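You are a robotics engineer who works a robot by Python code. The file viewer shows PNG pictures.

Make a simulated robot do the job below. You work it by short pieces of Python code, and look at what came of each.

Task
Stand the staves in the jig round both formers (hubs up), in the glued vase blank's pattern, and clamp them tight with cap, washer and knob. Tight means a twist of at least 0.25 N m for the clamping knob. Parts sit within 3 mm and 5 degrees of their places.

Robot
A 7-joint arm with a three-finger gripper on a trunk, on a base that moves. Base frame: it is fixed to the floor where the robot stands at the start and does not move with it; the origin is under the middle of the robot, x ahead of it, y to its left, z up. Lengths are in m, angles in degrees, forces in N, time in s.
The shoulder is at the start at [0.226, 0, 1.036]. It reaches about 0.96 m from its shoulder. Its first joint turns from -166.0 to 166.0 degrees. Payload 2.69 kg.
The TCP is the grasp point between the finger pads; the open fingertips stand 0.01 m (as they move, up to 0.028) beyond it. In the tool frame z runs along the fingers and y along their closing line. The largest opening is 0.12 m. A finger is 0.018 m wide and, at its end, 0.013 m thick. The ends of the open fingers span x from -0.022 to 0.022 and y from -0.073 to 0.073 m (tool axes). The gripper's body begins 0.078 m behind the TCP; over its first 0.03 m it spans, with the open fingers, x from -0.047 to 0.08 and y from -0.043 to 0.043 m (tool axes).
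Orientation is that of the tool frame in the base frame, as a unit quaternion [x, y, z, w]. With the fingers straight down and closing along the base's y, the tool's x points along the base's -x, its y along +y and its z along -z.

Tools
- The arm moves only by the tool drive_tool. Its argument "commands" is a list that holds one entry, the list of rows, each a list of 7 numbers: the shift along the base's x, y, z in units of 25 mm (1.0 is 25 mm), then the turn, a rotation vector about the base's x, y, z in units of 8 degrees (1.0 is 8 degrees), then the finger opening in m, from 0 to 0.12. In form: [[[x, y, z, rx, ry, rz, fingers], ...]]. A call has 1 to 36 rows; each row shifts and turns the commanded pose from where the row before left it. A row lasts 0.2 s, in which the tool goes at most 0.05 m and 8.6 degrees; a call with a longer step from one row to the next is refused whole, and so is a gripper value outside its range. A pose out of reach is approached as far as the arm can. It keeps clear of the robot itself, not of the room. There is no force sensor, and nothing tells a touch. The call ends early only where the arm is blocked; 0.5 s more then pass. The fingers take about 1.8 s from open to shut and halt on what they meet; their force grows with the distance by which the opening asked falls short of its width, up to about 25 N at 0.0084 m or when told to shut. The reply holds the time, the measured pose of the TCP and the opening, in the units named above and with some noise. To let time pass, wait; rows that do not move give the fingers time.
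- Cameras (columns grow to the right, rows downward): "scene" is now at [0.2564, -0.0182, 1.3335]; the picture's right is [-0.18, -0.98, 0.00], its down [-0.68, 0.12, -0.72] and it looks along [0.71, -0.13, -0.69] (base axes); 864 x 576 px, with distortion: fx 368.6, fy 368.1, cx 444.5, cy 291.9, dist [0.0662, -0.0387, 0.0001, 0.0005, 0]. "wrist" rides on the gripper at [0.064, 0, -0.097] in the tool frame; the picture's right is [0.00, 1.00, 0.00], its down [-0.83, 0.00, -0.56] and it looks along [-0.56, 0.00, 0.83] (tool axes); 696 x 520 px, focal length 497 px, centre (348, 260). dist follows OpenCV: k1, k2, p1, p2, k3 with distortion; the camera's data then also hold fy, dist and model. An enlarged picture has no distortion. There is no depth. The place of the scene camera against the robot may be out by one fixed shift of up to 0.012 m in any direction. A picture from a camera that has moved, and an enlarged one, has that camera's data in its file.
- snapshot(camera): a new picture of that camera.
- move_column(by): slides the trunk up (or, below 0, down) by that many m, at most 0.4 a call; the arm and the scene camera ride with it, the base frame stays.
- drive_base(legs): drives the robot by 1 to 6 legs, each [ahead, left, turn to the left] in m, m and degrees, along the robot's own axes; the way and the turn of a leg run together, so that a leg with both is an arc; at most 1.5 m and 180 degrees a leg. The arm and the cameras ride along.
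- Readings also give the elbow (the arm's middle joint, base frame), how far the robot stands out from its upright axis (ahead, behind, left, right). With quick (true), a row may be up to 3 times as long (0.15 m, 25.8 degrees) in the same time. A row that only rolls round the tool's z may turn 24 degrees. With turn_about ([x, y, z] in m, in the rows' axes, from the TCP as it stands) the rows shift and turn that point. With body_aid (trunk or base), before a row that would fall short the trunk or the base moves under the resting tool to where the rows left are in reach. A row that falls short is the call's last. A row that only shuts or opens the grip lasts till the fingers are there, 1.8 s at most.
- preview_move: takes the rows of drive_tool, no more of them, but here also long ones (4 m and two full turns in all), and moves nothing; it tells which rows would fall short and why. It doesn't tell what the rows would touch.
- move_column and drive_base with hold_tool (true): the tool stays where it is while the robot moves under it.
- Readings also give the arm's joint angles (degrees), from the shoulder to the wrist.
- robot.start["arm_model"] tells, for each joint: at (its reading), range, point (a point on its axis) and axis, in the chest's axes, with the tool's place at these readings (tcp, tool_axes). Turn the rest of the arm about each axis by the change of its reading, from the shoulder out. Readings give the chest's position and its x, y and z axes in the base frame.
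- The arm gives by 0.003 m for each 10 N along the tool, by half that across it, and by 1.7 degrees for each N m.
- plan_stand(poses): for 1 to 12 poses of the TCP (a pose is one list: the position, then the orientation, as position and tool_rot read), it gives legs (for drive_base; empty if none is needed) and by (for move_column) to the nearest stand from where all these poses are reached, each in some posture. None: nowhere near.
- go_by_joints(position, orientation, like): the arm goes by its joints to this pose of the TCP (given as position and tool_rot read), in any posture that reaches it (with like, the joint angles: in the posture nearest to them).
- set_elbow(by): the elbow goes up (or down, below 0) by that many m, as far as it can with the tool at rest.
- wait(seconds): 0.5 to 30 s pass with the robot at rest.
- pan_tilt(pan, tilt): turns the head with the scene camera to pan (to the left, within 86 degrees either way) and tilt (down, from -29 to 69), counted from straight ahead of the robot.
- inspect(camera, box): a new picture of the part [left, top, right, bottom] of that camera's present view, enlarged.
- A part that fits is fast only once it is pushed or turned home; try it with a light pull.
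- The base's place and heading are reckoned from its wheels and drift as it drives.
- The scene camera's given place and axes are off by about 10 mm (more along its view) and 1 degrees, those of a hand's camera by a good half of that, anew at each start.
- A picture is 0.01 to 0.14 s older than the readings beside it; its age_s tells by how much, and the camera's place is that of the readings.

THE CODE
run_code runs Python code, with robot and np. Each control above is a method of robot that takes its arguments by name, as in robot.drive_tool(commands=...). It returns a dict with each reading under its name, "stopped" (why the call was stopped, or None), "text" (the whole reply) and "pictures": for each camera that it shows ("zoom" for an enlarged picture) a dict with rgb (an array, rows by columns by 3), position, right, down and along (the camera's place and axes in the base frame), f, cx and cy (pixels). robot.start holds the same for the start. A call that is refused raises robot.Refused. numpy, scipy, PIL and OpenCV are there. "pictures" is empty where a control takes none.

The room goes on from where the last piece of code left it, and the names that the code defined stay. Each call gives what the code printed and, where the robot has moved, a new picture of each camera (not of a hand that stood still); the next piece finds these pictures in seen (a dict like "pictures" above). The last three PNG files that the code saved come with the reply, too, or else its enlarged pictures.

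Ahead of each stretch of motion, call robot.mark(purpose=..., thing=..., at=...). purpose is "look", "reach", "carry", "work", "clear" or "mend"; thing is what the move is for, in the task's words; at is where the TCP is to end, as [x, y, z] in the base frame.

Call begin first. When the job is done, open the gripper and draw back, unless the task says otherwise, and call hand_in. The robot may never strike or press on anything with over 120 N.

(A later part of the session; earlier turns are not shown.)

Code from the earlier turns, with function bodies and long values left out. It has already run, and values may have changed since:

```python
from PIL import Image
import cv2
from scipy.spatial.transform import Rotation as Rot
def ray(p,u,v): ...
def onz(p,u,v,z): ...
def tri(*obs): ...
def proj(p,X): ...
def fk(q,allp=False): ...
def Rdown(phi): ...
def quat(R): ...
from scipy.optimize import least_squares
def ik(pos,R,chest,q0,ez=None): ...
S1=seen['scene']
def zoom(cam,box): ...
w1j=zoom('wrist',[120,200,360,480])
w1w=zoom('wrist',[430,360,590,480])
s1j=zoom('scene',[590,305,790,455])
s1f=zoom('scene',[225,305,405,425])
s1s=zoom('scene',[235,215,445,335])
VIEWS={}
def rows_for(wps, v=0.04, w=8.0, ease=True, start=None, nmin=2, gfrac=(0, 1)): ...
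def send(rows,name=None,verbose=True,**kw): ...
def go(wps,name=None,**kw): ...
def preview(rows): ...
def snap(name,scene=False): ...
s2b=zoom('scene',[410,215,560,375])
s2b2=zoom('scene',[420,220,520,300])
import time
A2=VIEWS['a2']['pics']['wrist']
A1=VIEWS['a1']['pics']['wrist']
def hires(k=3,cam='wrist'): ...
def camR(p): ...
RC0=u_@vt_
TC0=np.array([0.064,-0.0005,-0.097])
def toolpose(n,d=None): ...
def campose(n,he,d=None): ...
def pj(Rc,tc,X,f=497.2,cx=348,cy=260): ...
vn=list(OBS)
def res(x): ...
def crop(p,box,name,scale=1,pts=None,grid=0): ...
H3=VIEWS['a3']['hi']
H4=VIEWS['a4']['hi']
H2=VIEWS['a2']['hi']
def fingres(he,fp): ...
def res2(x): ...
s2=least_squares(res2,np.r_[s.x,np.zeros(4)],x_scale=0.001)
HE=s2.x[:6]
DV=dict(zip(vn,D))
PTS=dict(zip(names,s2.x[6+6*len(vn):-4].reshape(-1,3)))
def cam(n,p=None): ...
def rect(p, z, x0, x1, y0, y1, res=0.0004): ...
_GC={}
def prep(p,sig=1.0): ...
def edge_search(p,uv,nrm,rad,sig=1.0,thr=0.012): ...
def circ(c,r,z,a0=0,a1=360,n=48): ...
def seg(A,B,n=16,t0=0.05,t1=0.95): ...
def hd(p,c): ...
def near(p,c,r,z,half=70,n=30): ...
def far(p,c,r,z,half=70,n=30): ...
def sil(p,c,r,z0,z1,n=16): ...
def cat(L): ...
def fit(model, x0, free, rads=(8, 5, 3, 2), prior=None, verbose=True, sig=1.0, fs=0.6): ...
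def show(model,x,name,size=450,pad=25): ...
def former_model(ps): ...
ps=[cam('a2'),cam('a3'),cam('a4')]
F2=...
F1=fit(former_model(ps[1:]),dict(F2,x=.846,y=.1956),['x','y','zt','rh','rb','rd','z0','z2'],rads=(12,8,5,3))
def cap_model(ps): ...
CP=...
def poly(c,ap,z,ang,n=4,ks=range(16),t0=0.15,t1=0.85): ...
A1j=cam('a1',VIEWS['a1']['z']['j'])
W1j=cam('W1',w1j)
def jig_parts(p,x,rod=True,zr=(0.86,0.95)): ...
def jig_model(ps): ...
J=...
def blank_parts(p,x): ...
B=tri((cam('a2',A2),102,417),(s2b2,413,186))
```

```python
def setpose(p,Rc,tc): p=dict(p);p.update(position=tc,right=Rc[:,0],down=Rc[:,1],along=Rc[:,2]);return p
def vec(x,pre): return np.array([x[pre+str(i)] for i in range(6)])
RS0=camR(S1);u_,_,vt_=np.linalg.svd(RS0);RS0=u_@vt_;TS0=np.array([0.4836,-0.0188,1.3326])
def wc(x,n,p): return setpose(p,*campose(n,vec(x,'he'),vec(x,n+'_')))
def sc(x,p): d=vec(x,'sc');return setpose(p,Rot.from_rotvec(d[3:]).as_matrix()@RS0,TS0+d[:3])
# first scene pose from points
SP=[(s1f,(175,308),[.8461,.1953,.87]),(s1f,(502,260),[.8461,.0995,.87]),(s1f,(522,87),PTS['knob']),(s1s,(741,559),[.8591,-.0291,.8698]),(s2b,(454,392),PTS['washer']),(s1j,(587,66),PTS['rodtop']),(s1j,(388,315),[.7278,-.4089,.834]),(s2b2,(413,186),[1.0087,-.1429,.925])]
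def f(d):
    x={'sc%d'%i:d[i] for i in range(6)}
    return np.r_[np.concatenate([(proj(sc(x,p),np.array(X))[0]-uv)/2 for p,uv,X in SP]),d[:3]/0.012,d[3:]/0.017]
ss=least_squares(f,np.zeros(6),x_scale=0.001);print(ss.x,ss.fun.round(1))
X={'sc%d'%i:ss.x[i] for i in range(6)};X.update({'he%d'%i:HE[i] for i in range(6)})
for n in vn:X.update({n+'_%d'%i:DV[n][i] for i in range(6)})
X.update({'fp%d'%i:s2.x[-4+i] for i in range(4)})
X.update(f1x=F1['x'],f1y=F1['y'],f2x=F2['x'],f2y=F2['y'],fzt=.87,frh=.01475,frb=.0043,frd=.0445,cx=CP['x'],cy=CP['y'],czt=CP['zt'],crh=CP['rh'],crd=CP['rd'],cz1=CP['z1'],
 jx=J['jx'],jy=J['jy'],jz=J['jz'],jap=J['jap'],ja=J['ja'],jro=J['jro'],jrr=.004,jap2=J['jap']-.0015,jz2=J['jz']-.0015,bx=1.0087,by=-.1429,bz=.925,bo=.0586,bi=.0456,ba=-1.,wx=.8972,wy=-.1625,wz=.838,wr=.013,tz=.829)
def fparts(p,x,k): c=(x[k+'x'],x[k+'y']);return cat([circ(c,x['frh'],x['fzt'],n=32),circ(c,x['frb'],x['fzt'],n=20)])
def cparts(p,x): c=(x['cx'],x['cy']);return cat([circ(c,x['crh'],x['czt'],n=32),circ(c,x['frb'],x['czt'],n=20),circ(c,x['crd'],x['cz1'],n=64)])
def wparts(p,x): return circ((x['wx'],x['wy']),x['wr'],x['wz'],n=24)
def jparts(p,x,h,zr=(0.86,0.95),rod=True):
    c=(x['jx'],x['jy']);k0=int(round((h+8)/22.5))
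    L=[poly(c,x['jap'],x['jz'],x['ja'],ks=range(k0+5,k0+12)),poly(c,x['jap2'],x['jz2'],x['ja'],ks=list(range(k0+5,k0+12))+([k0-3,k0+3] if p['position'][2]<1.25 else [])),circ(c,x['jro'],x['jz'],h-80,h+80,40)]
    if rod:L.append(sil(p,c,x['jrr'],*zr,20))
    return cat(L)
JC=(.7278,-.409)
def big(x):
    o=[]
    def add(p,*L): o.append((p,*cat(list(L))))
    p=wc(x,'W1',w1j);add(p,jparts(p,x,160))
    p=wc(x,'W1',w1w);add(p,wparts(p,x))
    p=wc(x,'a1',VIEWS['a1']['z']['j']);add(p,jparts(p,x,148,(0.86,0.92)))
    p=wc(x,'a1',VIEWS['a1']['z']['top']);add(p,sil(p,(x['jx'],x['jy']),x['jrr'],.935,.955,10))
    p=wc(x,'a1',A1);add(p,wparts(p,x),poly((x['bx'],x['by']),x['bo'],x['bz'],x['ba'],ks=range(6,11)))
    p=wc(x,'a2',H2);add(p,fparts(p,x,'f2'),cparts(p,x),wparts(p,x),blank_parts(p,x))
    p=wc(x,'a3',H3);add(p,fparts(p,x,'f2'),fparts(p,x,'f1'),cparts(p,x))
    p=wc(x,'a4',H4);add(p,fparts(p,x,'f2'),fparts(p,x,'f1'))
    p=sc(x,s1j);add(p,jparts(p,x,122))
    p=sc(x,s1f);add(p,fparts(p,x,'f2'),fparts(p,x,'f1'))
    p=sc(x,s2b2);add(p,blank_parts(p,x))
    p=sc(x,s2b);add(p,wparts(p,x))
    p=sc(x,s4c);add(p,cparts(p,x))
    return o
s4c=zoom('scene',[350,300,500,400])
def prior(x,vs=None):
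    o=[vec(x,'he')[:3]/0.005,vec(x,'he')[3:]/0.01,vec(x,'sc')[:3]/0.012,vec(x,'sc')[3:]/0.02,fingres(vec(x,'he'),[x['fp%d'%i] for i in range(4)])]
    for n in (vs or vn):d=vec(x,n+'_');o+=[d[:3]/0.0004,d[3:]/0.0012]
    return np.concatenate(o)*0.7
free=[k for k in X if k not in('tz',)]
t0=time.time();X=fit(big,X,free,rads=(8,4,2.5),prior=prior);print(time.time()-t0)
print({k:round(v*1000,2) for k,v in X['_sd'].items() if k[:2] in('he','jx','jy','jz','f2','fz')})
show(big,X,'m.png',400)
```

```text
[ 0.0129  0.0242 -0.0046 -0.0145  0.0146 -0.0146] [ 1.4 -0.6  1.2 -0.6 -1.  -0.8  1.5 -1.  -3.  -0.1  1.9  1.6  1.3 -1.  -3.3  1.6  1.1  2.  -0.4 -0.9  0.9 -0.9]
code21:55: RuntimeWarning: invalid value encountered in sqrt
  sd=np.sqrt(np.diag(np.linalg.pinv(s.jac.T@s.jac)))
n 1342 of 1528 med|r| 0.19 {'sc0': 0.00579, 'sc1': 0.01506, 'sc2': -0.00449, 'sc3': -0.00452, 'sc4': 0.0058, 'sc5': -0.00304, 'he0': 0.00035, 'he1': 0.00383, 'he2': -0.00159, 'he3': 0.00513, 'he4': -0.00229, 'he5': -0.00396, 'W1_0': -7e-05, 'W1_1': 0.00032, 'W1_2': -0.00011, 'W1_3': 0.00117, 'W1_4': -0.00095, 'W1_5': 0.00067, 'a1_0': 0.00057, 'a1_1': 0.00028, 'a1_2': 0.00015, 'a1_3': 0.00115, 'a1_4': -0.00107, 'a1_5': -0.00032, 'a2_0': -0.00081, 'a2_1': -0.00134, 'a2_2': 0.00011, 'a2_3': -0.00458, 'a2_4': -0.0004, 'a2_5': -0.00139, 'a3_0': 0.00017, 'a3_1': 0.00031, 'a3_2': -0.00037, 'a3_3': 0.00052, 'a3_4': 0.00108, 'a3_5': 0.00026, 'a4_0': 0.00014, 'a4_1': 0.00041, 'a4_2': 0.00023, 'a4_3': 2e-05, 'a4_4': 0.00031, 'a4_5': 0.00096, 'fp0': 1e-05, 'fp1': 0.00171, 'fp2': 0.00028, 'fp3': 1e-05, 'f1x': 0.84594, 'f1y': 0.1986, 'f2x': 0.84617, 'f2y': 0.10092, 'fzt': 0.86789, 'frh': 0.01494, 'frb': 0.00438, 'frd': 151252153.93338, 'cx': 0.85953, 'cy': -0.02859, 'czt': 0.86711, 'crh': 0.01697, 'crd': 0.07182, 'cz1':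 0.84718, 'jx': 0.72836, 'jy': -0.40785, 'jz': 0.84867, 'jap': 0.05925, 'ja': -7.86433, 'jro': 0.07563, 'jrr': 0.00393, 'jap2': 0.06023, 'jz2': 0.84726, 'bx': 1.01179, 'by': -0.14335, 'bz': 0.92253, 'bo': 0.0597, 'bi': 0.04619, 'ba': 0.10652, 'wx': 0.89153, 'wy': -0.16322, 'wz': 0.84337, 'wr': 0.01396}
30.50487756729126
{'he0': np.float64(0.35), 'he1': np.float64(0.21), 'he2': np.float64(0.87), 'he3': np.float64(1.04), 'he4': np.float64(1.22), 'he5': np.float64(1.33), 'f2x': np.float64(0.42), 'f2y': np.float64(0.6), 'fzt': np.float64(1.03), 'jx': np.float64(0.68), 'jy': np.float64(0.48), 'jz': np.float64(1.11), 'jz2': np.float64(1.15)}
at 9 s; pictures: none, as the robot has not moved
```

```python
CH=np.array([0.3533,-0.0002,1.0357]);RCH=Rot.from_rotvec([0,0,0.0021]).as_matrix()
def dev(e,R,t):
    R0=e.get('R',Rdown(e['phi']));return np.r_[t-e['cmd'],Rot.from_matrix(R@R0.T).as_rotvec()]
def sources(e):
    r=e['r'];a=dev(e,Rot.from_quat(r['tool_rot']).as_matrix(),np.array(r['position']))
    p=e['pics']['wrist'];Rc=camR(p);u_,_,vt_=np.linalg.svd(Rc);Rt=u_@vt_@(RC0@Rot.from_rotvec([0,0.0025,-0.0035]).as_matrix()).T
    b=dev(e,Rt,p['position']-Rt@np.array([0.064,-0.001,-0.097]))
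    pf,Rf=fk(np.array(r['joint angles']));c=dev(e,RCH@Rf,CH+RCH@pf)
    return a,b,c
sh=lambda d:np.r_[d[:3]*1000,np.degrees(d[3:])].round(2)
for n in vn:
    print(n,'BA ',sh(vec(X,n+'_')))
    for l,d in zip(('read','pic','fk'),sources(VIEWS[n])):print('  ',l,sh(d))
show(lambda x:[big(x)[i] for i in (0,2,8)],X,'m.png',560)
```

```text
W1 BA  [-0.07  0.32 -0.11  0.07 -0.05  0.04]
   read [-0.4   0.3   0.4  -0.11  0.   -0.11]
   pic [ 0.53 -0.18 -1.12 -0.13 -0.07 -0.14]
   fk [ 1.65  1.39  0.13 -0.07 -0.05  0.14]
a1 BA  [ 0.57  0.28  0.15  0.07 -0.06 -0.02]
   read [ 0.5   1.5   0.9  -0.11  0.11 -0.11]
   pic [ 0.55  1.88  1.1   0.02  0.09 -0.14]
   fk [2.09 1.91 1.27 0.02 0.02 0.05]
a2 BA  [-0.81 -1.34  0.11 -0.26 -0.02 -0.08]
   read [ 0.2  -0.1   1.5  -0.22 -0.07 -0.2 ]
   pic [-0.4  -1.36  0.07 -0.33 -0.09 -0.15]
   fk [-0.05  0.95  1.78 -0.39 -0.07  0.11]
a3 BA  [ 0.17  0.31 -0.37  0.03  0.06  0.02]
   read [ 0.3   0.6  -0.4   0.    0.   -0.02]
   pic [-0.08  0.53 -0.72  0.07  0.    0.01]
   fk [ 0.97  3.16  1.05 -0.03 -0.08  0.27]
a4 BA  [0.14 0.41 0.23 0.   0.02 0.05]
   read [0.8  1.2  0.3  0.   0.16 0.  ]
   pic [ 0.39  0.67  1.98 -0.02  0.11  0.03]
   fk [ 0.67  3.4   0.2  -0.08  0.15  0.22]
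at 9 s; pictures: m.png
```

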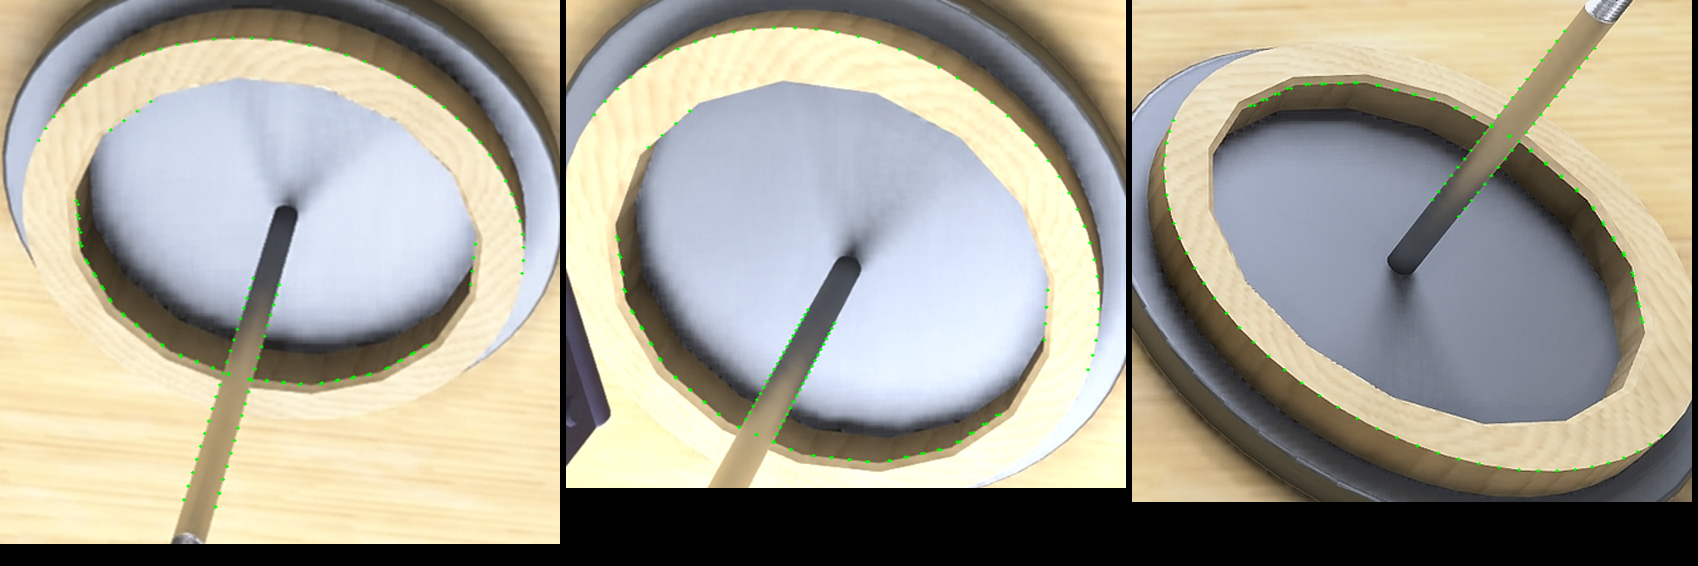

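```python
HE=vec(X,'he');DV={n:vec(X,n+'_') for n in vn};X['frd']=0.045
r=go([(0.8461,0.1005,0.903,180,0.046),(0.8461,0.1005,0.882,180,0.04)],None,v=0.015)
r=send([[0,0,0,0,0,0,0.02]],'g1');p=snap('g1',True)
VIEWS['g1']['z']=dict(h=zoom('wrist',[174,110,522,370]))
```

```text
None t 10.7 cmd [0.8461 0.1005 0.882 ] 180.0 err mm [-0.6  2.3  0.8] rot [-0.08  0.24  0.08] fk [-0.3  2.7  0.4] w 0.0395 q [-76.1, 97.1, 80.9, 121.2, 79.1, 94.1, 43.8] stop None
g1 t 11.5 cmd [0.8461 0.1005 0.882 ] 180.0 err mm [-0.6  2.3  0.9] rot [-0.08  0.24  0.08] fk [-0.5  3.3  0.4] w 0.0292 q [-76.2, 97.1, 80.9, 121.2, 79.1, 94.1, 43.8] stop None
at 12 s; pictures: scene, wrist, 082_zoom.png
```

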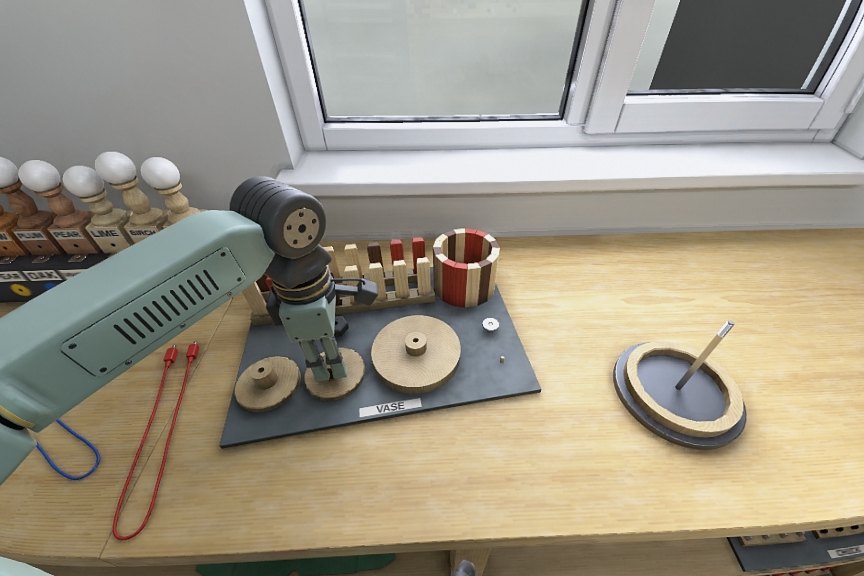

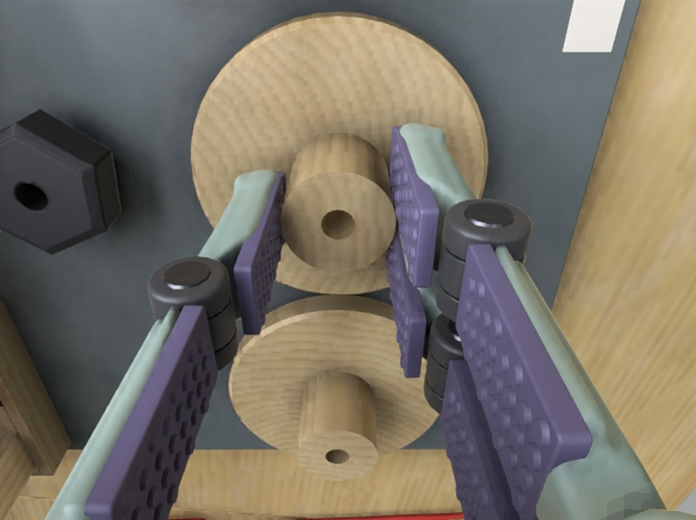

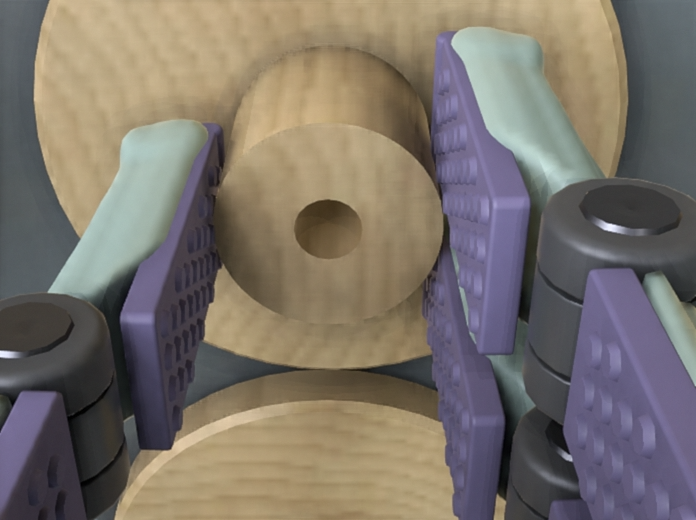

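```python
VIEWS['g1']['hi']=hires()
robot.mark(purpose='carry',thing='first former',at=[0.728,-0.408,0.905])
rows=rows_for([(0.8461,0.1005,0.92,180,0.02),(0.82,0.04,1.0,168,0.02),(0.70,-0.22,1.05,120,0.02),(0.655,-0.36,1.055,96,0.02),(0.655,-0.408,1.05,90,0.02)])
print(len(rows));preview(rows)
r=send(rows,'c1');p=snap('c1',True);VIEWS['c1']['hi']=hires()
Image.fromarray(cv2.resize(VIEWS['c1']['hi']['rgb'],None,fx=.5,fy=.5,interpolation=cv2.INTER_AREA)).save('v.png')
```

```text
17
every row is in reach
c1 t 15.4 cmd [ 0.655 -0.408  1.05 ] 90.0 err mm [0.3 0.3 1.7] rot [ 0.11 -0.11  0.  ] fk [-1.   1.8  0.5] w 0.0292 q [7.4, 114.9, 72.1, 99.6, 61.8, 101.8, 66.0] stop None
at 15 s; pictures: scene, wrist, v.png
```

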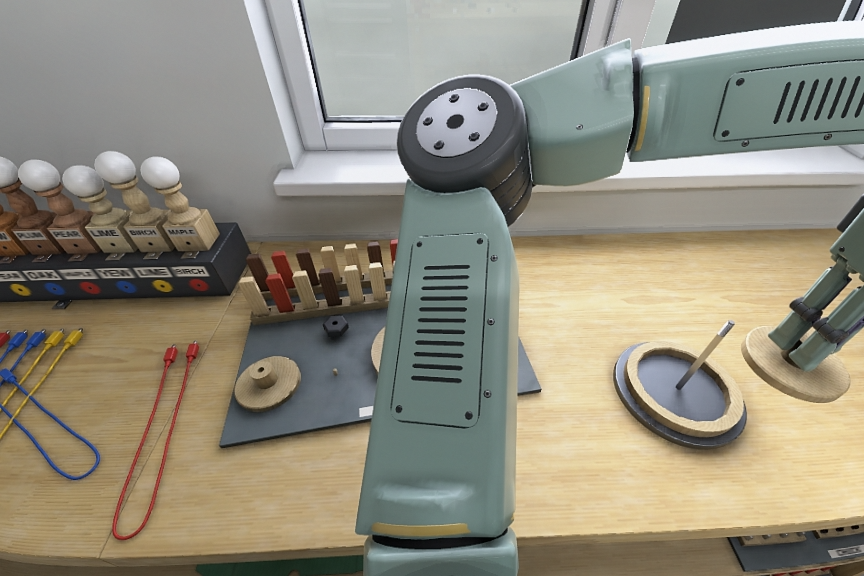

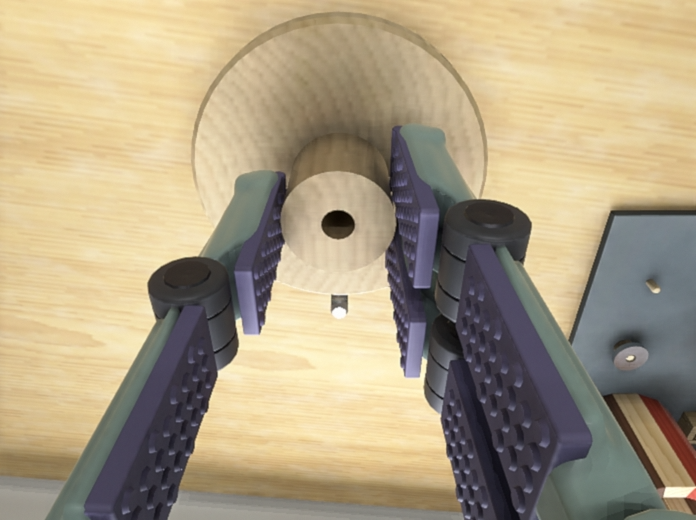

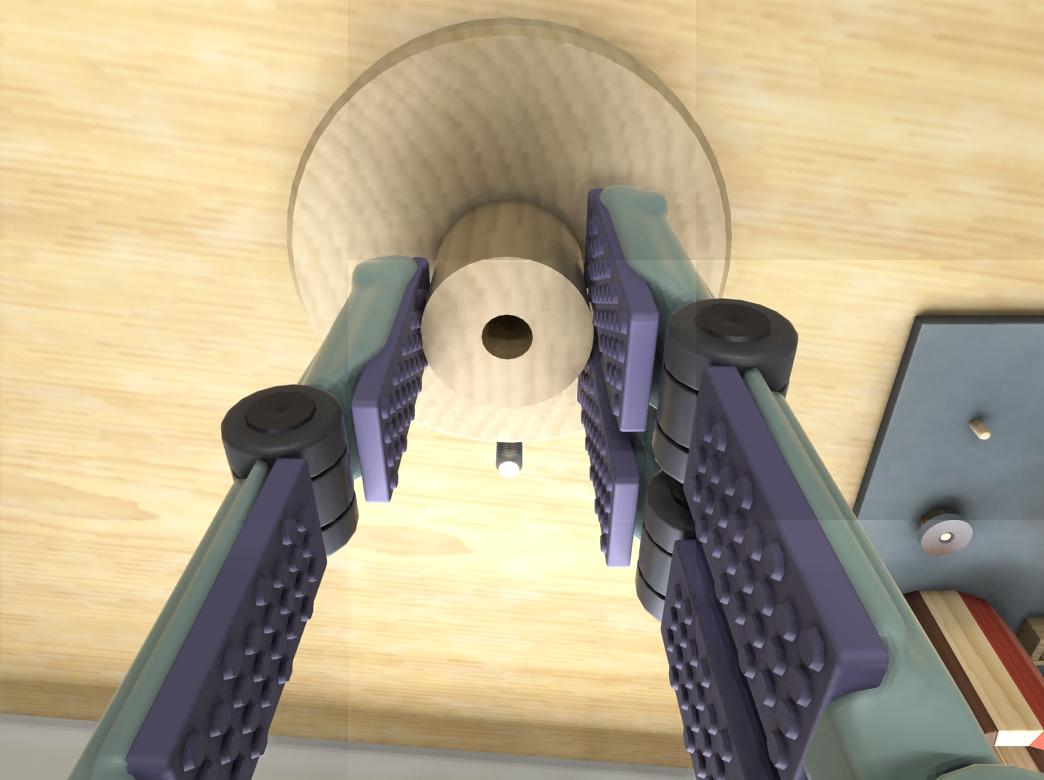

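```python
VIEWS['c1']['z']=dict(top=zoom('wrist',[281,265,397,352]))
sc1=zoom('scene',[700,300,864,410]);scrod=zoom('scene',[655,295,799,391])
def toolcam(p,he=None):
    he=HE if he is None else he;R=Rdown(90);return setpose(p,R@RC0@Rot.from_rotvec(he[3:]).as_matrix(),R@(TC0+he[:3]))
def tilted(x,PT_,pre=''):
    R=Rot.from_rotvec([x[pre+'rx'],x[pre+'ry'],0]).as_matrix();return PT_[0]@R.T+[x[pre+'x'],x[pre+'y'],x[pre+'z']],PT_[1]@R.T
O=(0,0)
def held_former(p):
    # origin: centre of underside
    return lambda x:[(p,*tilted(x,cat([circ(O,.01494,.04,n=40),circ(O,.00438,.04,n=24),circ(O,x['rd'],x['z1'],100,260,60),circ(O,x['rd']-x['ch'],x['z1']+x['ch'],110,250,40),circ(O,.01494,.012,130,230,16)])))]
pg=toolcam(VIEWS['g1']['hi']);pc=toolcam(VIEWS['c1']['hi'])
x0=dict(x=0,y=0,z=-.054,rx=0,ry=0,rd=.045,z1=.0105,ch=.0015)
HG=fit(held_former(pg),x0,['x','y','z','rd','z1','ch'],rads=(14,8,4,3))
HC=fit(held_former(pc),HG,['x','y','z','rx','ry'],rads=(6,4,3))
show(lambda x:held_former(pg)(HG)+held_former(pc)(HC),None,'m.png',600)
Image.fromarray(VIEWS['c1']['z']['top']['rgb']).save('t.png');Image.fromarray(sc1['rgb']).save('s.png')
for l,d in zip(('read','pic','fk'),sources(VIEWS['c1'])):print('  ',l,sh(d))
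for l,d in zip(('read','pic','fk'),sources(VIEWS['g1'])):print('  ',l,sh(d))
```

```text
n 147 of 180 med|r| 0.39 {'x': -0.00062, 'y': 0.00035, 'z': -0.05448, 'rd': 0.04538, 'z1': 0.01063, 'ch': 0.00153}
n 155 of 180 med|r| 0.27 {'x': -0.00061, 'y': 0.00026, 'z': -0.05443, 'rx': -0.00461, 'ry': -0.0016}
   read [ 0.3   0.3   1.7   0.11 -0.11  0.  ]
   pic [-0.57  1.94 -0.02  0.07 -0.07 -0.08]
   fk [0.68 2.19 1.62 0.02 0.07 0.16]
   read [-0.6   2.3   0.9  -0.08  0.24  0.08]
   pic [-1.01  1.83  1.03  0.02  0.19  0.08]
   fk [-0.33  4.59  0.16 -0.02  0.12  0.37]
at 15 s; pictures: m.png, t.png, s.png
```

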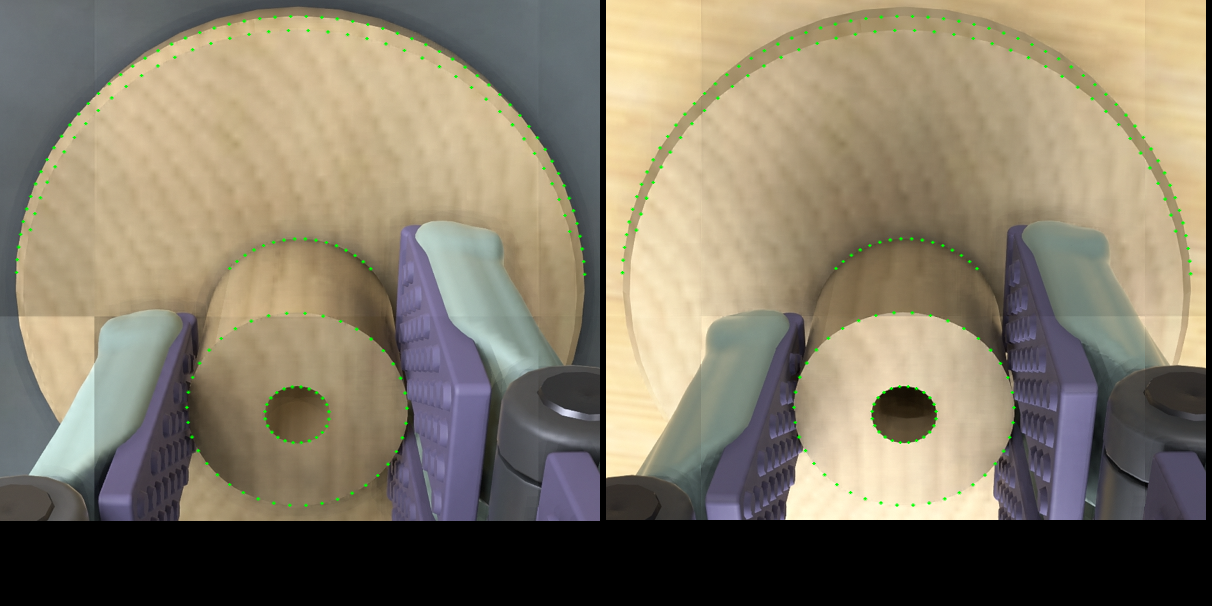

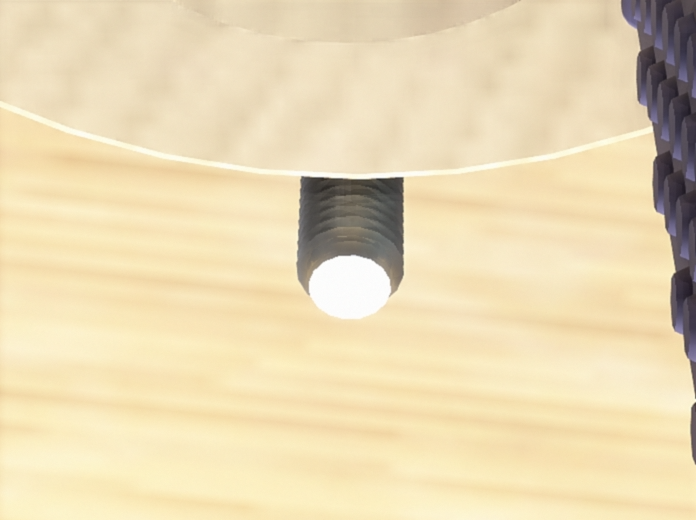

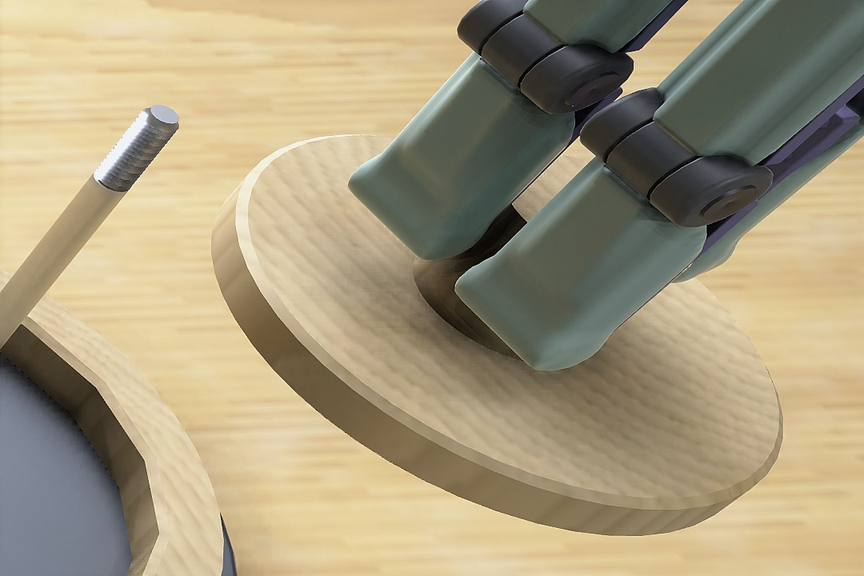

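```python
SRC={}
def pprior(x,n):
    if n not in SRC: SRC[n]=sources(VIEWS[n])
    a,b,c=SRC[n];d=vec(x,n+'_');ch=vec(x,'ch');e=VIEWS[n]
    cb=c+np.r_[ch[:3]+np.cross(ch[3:],e['cmd']-CH),ch[3:]];ro=np.r_[vec(x,'ro')[:3],0,0,0]
    sg=lambda s1,s2:np.array([s1]*3+[np.radians(s2)]*3)
    return np.r_[(d-ro)/sg(.001,.13),(d-a)/sg(.0007,.08),(d-b)/sg(.0007,.08),(d-cb)/sg(.0005,.06)]
def prior(x):
    o=[vec(x,'he')[:3]/0.005,vec(x,'he')[3:]/0.01,vec(x,'sc')[:3]/0.012,vec(x,'sc')[3:]/0.02,fingres(vec(x,'he'),[x['fp%d'%i] for i in range(4)]),vec(x,'ch')/0.005,vec(x,'ro')/0.001]
    return np.concatenate(o+[pprior(x,n) for n in vn])*0.6
vn=['W1','a1','a2','a3','a4','g1','c1']
for n in ('g1','c1'):
    d=(sources(VIEWS[n])[0]+sources(VIEWS[n])[1])/2*0.8;X.update({n+'_%d'%i:d[i] for i in range(6)})
X.update({'ch%d'%i:0 for i in range(6)});X.update({'ro%d'%i:0 for i in range(6)})
X.update(jap=.0617,jz=.8487,jap2=.0602,jz2=.8472,rtz=.978,rtr=.003,frd=.0452,hx=HC['x'],hy=HC['y'],hz=HC['z'],hrx=0,hry=0,fz1=.0106,fch=.0015)
print(tri((wc(X,'c1',VIEWS['c1']['z']['top']),350,287),(wc(X,'a1',VIEWS['a1']['z']['top']),260,352),(sc(X,s1j),587,66),(wc(X,'W1',w1j),256,487)))
def inworld(x,n,PT_):
    R,t=toolpose(n,vec(x,n+'_'));R=R@Rdown(90).T;return PT_[0]@R.T+t,PT_[1]@R.T
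def jparts(p,x,h,zr=(0.86,0.95),rod=True):
    c=(x['jx'],x['jy']);k0=int(round((h+8)/22.5))
    L=[poly(c,x['jap2'],x['jz2'],x['ja'],ks=list(range(k0+5,k0+12))+([k0-3,k0+3] if p['position'][2]<1.25 else [])),circ(c,x['jro'],x['jz'],h-80,h+80,40)]
    if rod:L.append(sil(p,c,x['jrr'],*zr,20))
    return cat(L)
big0=big
def big(x):
    o=big0(x)
    def add(p,*L): o.append((p,*cat(list(L))))
    top=circ((x['jx'],x['jy']),x['rtr'],x['rtz'],n=20)
    add(wc(x,'a1',VIEWS['a1']['z']['top']),top);add(wc(x,'c1',VIEWS['c1']['z']['top']),top);add(sc(x,scrod),top);add(wc(x,'W1',w1j),top)
    p=wc(x,'g1',VIEWS['g1']['hi']);add(p,fparts(p,x,'f1'))
    p=wc(x,'c1',VIEWS['c1']['hi']);add(p,wparts(p,x))
    hf=lambda L:inworld(x,'c1',tilted(x,cat(L),'h'))
    add(p,hf([circ(O,x['frh'],.04,n=40),circ(O,x['frb'],.04,n=24),circ(O,x['frd']-x['fch'],x['fz1']+x['fch'],110,250,40),circ(O,x['frd'],x['fz1'],100,150,12),circ(O,x['frd'],x['fz1'],210,260,12)]))
    add(sc(x,sc1),hf([circ(O,x['frd']-x['fch'],x['fz1']+x['fch'],20,220,50),circ(O,x['frd'],x['fz1'],30,190,40),circ(O,x['frd'],0,45,185,40)]))
    return o
```

```text
(array([ 0.7287, -0.4079,  0.9813]), [0.0005, 0.0002, 0.0003, 0.0])
at 15 s; pictures: none, as the robot has not moved
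```

```python
X['rtz']=.9813
free=[k for k in X if k not in('tz','jap','ro3','ro4','ro5') and k[0]!='_']
t0=time.time();X=fit(big,X,free,rads=(10,5,2.5),prior=prior,verbose=False);print(time.time()-t0,X['_med'],X['_in'])
def rep(X):
    print('he',sh(vec(X,'he')),'sc',sh(vec(X,'sc')),'ch',sh(vec(X,'ch')),'ro',sh(vec(X,'ro')))
    for n in vn:print(n,sh(vec(X,n+'_')),(pprior(X,n).reshape(4,6)**2).sum(1).round(1))
    print({k:round(float(v),4) for k,v in X.items() if k[0]!='_' and '_' not in k and not k[-1].isdigit() or k in('jap2','jz2','fz1','cz1')})
rep(X)
print({k:round(float(v*1000),2) for k,v in X['_sd'].items() if k[:2] in('he','jx','jy','jz','hx','hy','c1')})
show(lambda x:big(x)[13:],X,'m.png',450)
```

```text
58.00501585006714 0.17380269032093576 0.832615715823466
he [ 0.04  3.37 -1.46  0.37  0.04 -0.22] sc [ 5.28 15.83 -5.18 -0.24  0.25 -0.15] ch [-0.25 -0.31 -0.17  0.03  0.02 -0.22] ro [0.03 0.69 0.46 0.   0.   0.  ]
W1 [-0.17  0.62  0.22 -0.02 -0.04 -0.07] [0.5 2.3 8.8 1.7]
a1 [ 1.07  0.54  0.96  0.01  0.05 -0.12] [2.4 5.8 4.5 1.8]
a2 [-0.66 -0.65  0.54 -0.35 -0.1  -0.16] [11.5  7.1  1.7  4.5]
a3 [ 0.56  1.13 -0.23  0.05 -0.04 -0.01] [1.2 1.4 2.5 5.4]
a4 [ 0.61  1.28  0.41 -0.02  0.14  0.03] [1.9 0.4 6.1 1.8]
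g1 [-0.41  1.87  0.33 -0.01  0.17  0.1 ] [3.9 2.9 2.  3.2]
c1 [-0.75  0.73  1.49  0.07  0.04 -0.05] [2.2 7.4 9.9 1.7]
{'f1x': 0.8462, 'f1y': 0.1997, 'f2x': 0.8465, 'f2y': 0.102, 'fzt': 0.8675, 'frh': 0.015, 'frb': 0.0044, 'frd': 0.0455, 'cx': 0.86, 'cy': -0.0276, 'czt': 0.8665, 'crh': 0.017, 'crd': 0.072, 'cz1': 0.8465, 'jx': 0.7293, 'jy': -0.408, 'jz': 0.8474, 'jap': 0.0617, 'ja': -7.843, 'jro': 0.0761, 'jrr': 0.0039, 'jap2': 0.0605, 'jz2': 0.8454, 'bx': 1.0131, 'by': -0.1426, 'bz': 0.9216, 'bo': 0.0599, 'bi': 0.0463, 'ba': -0.0419, 'wx': 0.8925, 'wy': -0.1625, 'wz': 0.8421, 'wr': 0.014, 'tz': 0.829, 'rtz': 0.9809, 'rtr': 0.003, 'hx': -0.0003, 'hy': 0.0003, 'hz': -0.0546, 'hrx': -0.0027, 'hry': -0.0042, 'fz1': 0.0094, 'fch': 0.0015}
{'he0': 0.37, 'he1': 0.18, 'he2': 1.0, 'he3': 0.75, 'he4': 0.97, 'he5': 1.21, 'jx': 0.65, 'jy': 0.43, 'jz': 1.16, 'jz2': 1.17, 'c1_0': 0.43, 'c1_1': 0.41, 'c1_2': 0.37, 'c1_3': 0.86, 'c1_4': 0.9, 'c1_5': 0.86, 'hx': 0.4, 'hy': 0.12}
at 15 s; pictures: m.png
```

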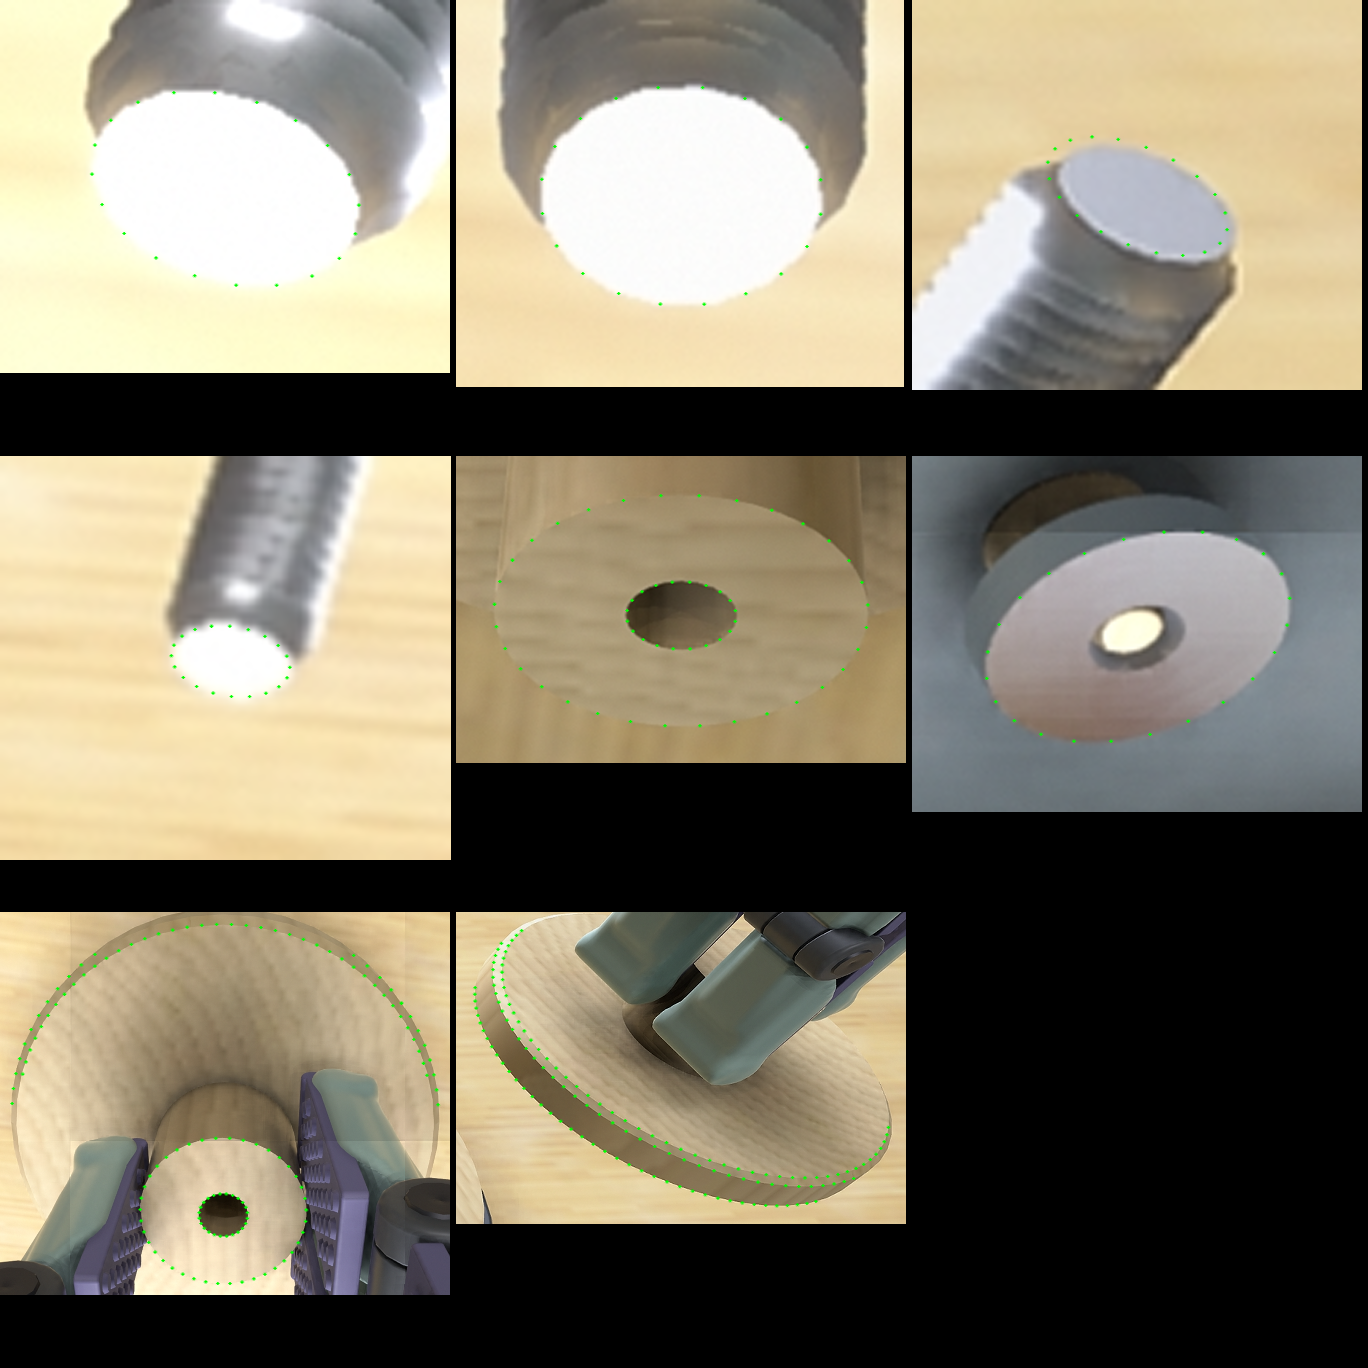

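```python
HE=vec(X,'he');DV={n:vec(X,n+'_') for n in vn}
r=go([(0.70,-0.4088,1.048,90,0.02),(0.7296,-0.4090,1.040,90,0.02)],'c2',v=0.02);p=snap('c2',True)
VIEWS['c2']['hi']=hires()
sc2=zoom('scene',[660,275,816,379]);sc2j=zoom('scene',[600,320,790,455])
def post(n,x=None):
    x=x or X;y=dict(x)
    def f(d): y.update({n+'_%d'%i:d[i] for i in range(6)});return pprior(y,n)
    return least_squares(f,np.zeros(6),x_scale=.001).x
print(sh(post('c2')))
Image.fromarray(sc2['rgb']).save('s.png')
```

```text
c2 t 17.3 cmd [ 0.7296 -0.409   1.04  ] 90.0 err mm [-2.  -1.   0.7] rot [ 0.11 -0.11  0.11] fk [-1.   1.3  0.4] w 0.0292 q [5.0, 112.2, 74.5, 92.6, 66.4, 103.3, 76.5] stop None
[-1.2   0.06  0.81  0.09  0.01  0.01]
at 17 s; pictures: scene, wrist, s.png
```

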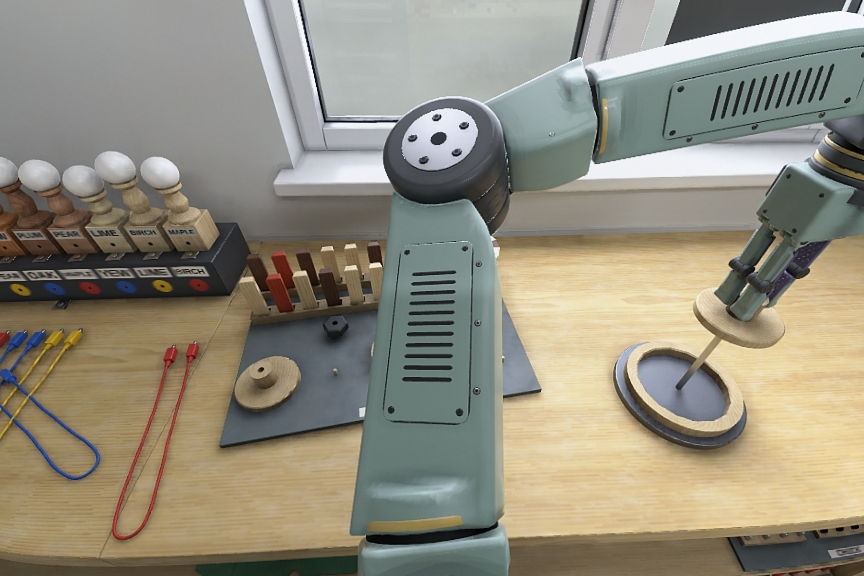

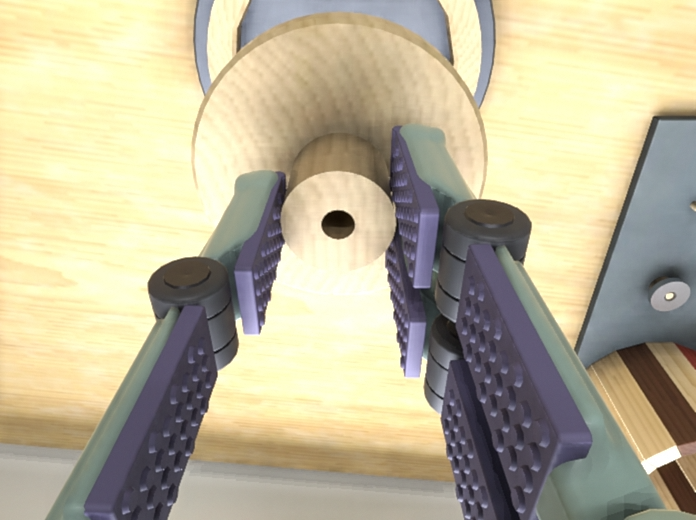

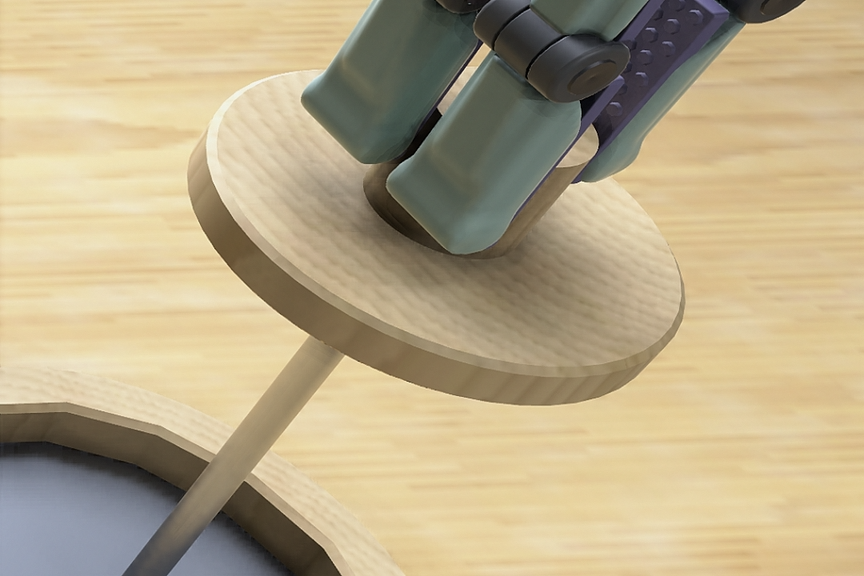

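```python
def held_local(n,scs,scj,wr,hparts,extra=None):
    def m(x):
        o=[];c=(x['jx'],x['jy'])
        hf=lambda L:inworld(x,n,tilted(x,cat(L),'h'))
        p=sc(x,scj);o.append((p,*jparts(p,x,122,(0.86,0.93))))
        p=sc(x,scs);o.append((p,*cat([hf(hparts(x)),sil(p,c,x['jrr'],.89,.94,14)])))
        p=wc(x,n,wr);o.append((p,*cat([wparts(p,x),circ(c,x['jro'],x['jz'],85,125,14),circ(c,x['jro'],x['jz'],235,275,14)])))
        return o
    return m
fdisc=lambda x:[circ(O,x['frd']-x['fch'],x['fz1']+x['fch'],20,220,50),circ(O,x['frd'],x['fz1'],30,190,40),circ(O,x['frd'],0,45,185,40)]
def solve_view(n,m,free_extra=(),rads=(10,5,2.5),xb=None):
    xb=xb or X
    x=dict(xb);d=post(n);x.update({n+'_%d'%i:d[i] for i in range(6)});s0=vec(xb,'sc')
    pr=lambda y:np.r_[pprior(y,n),(vec(y,'sc')-s0)/np.array([.0005]*3+[.0005]*3)]*0.6
    return fit(m,x,[n+'_%d'%i for i in range(6)]+['sc%d'%i for i in range(6)]+list(free_extra),rads=rads,prior=pr,verbose=False)
m=held_local('c2',sc2,sc2j,VIEWS['c2']['hi'],fdisc)
x=solve_view('c2',m);print(x['_med'],x['_in'],sh(vec(x,'c2_')),sh(vec(x,'sc')-vec(X,'sc')))
bot=inworld(x,'c2',tilted(x,(np.zeros((1,3)),np.zeros((1,3))),'h'))[0][0];print('bore - rod tip mm',(bot-[x['jx'],x['jy'],x['rtz']])*1000)
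show(m,x,'m.png',500)
```

```text
0.13265509933933206 0.9276729559748428 [-0.3   0.15  1.03  0.07  0.04  0.09] [ 0.13  0.13 -0.4   0.01 -0.02  0.  ]
bore - rod tip mm [-0.3363 -0.5655  5.5644]
at 17 s; pictures: m.png
```

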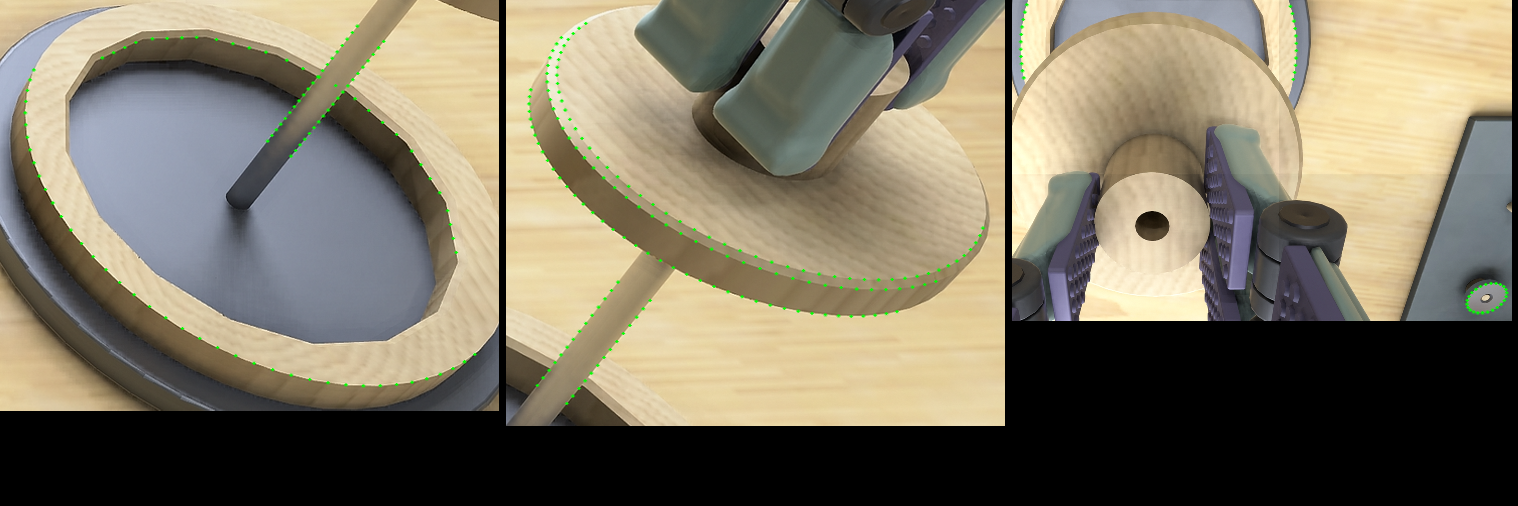

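```python
r=go([(0.7299,-0.4085,1.037,90,0.02),(0.7299,-0.4085,1.026,90,0.02)],'c3',v=0.005);p=snap('c3')
z=zoom('wrist',[174,0,522,260]);h=fit(held_former(toolcam(z)),HC,['x','y','z','rx','ry'],rads=(8,4,2))
h0=fit(held_former(toolcam(VIEWS['c2']['hi'])),HC,['x','y','z','rx','ry'],rads=(8,4,2))
```

```text
c3 t 18.4 cmd [ 0.7299 -0.4085  1.026 ] 90.0 err mm [-1.7  0.6 -0.2] rot [ 0.11 -0.11  0.11] fk [-1.3  1.7 -0.4] w 0.0292 q [4.5, 111.1, 75.3, 94.3, 67.3, 102.1, 76.0] stop None
n 129 of 180 med|r| 0.25 {'x': -0.00052, 'y': 0.0003, 'z': -0.05469, 'rx': -0.00183, 'ry': 0.00024}
n 138 of 180 med|r| 0.2 {'x': -0.0005, 'y': 0.00029, 'z': -0.05464, 'rx': -0.00187, 'ry': -0.00038}
at 18 s; pictures: scene, wrist, 130_zoom.png
```

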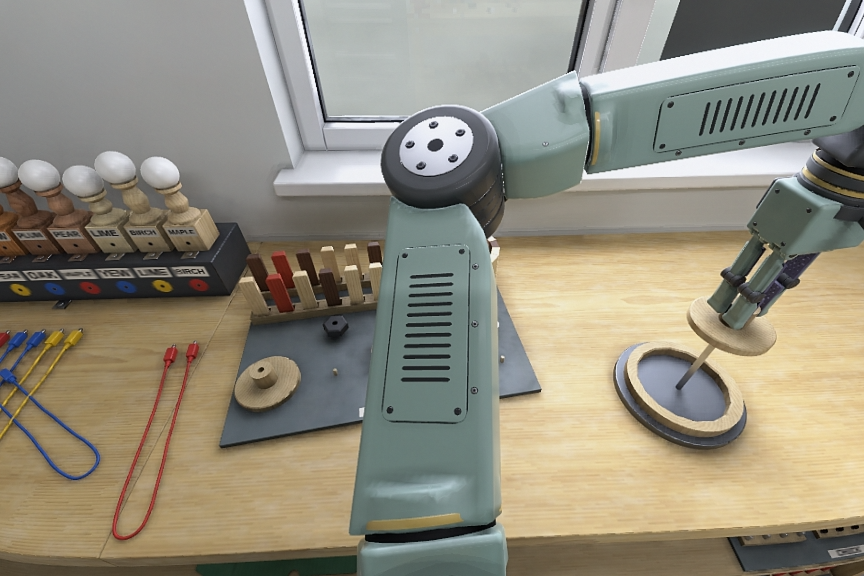

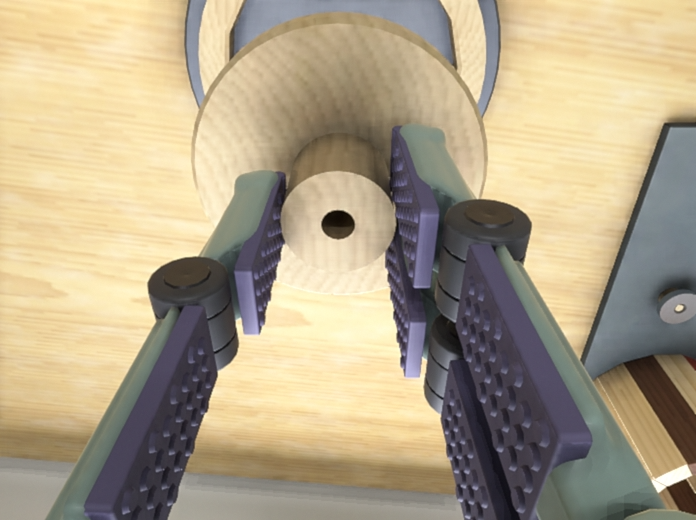

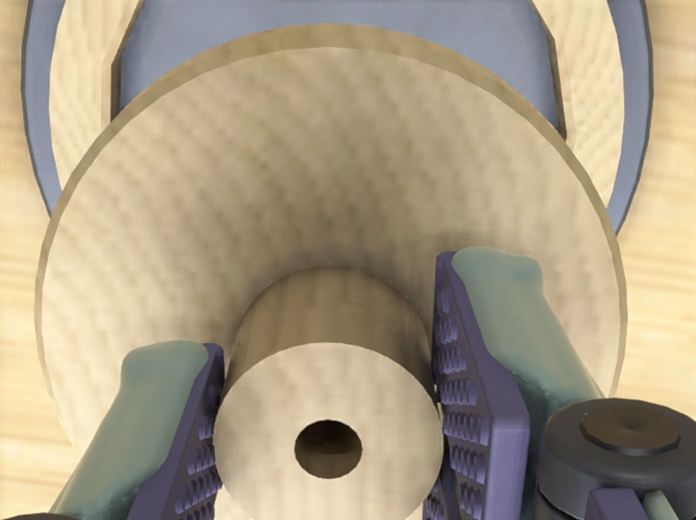

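```python
r=go([(0.7299,-0.4085,0.907,90,0.02)],'c4',v=0.018);p=snap('c4')
z=zoom('wrist',[174,0,522,260]);h=fit(held_former(toolcam(z)),HC,['x','y','z','rx','ry'],rads=(8,4,2))
Image.fromarray(p['rgb']).save('v.png')
if abs(h['z']-HC['z'])<0.004:
    robot.mark(purpose='clear',thing='first former',at=[0.73,-0.4085,0.907])
    r=send([[0,0,0,0,0,0,0.046]],'c5');snap('c5',True)
```

```text
c4 t 20.3 cmd [ 0.7299 -0.4085  0.907 ] 90.0 err mm [-1.4  0.8  1.3] rot [-0.   -0.11  0.11] fk [-1.1  1.7  0.4] w 0.0292 q [2.9, 102.8, 84.2, 103.0, 76.2, 92.6, 73.0] stop None
n 57 of 180 med|r| 0.31 {'x': 0.00066, 'y': 2e-05, 'z': -0.05308, 'rx': -0.01767, 'ry': -0.05791}
c5 t 21.1 cmd [ 0.7299 -0.4085  0.907 ] 90.0 err mm [-0.2  0.8  1.1] rot [-0.   -0.11  0.11] fk [-0.2  2.3  0.4] w 0.0453 q [2.8, 102.8, 84.2, 103.0, 76.2, 92.6, 73.1] stop None
at 21 s; pictures: scene, wrist, v.png
```

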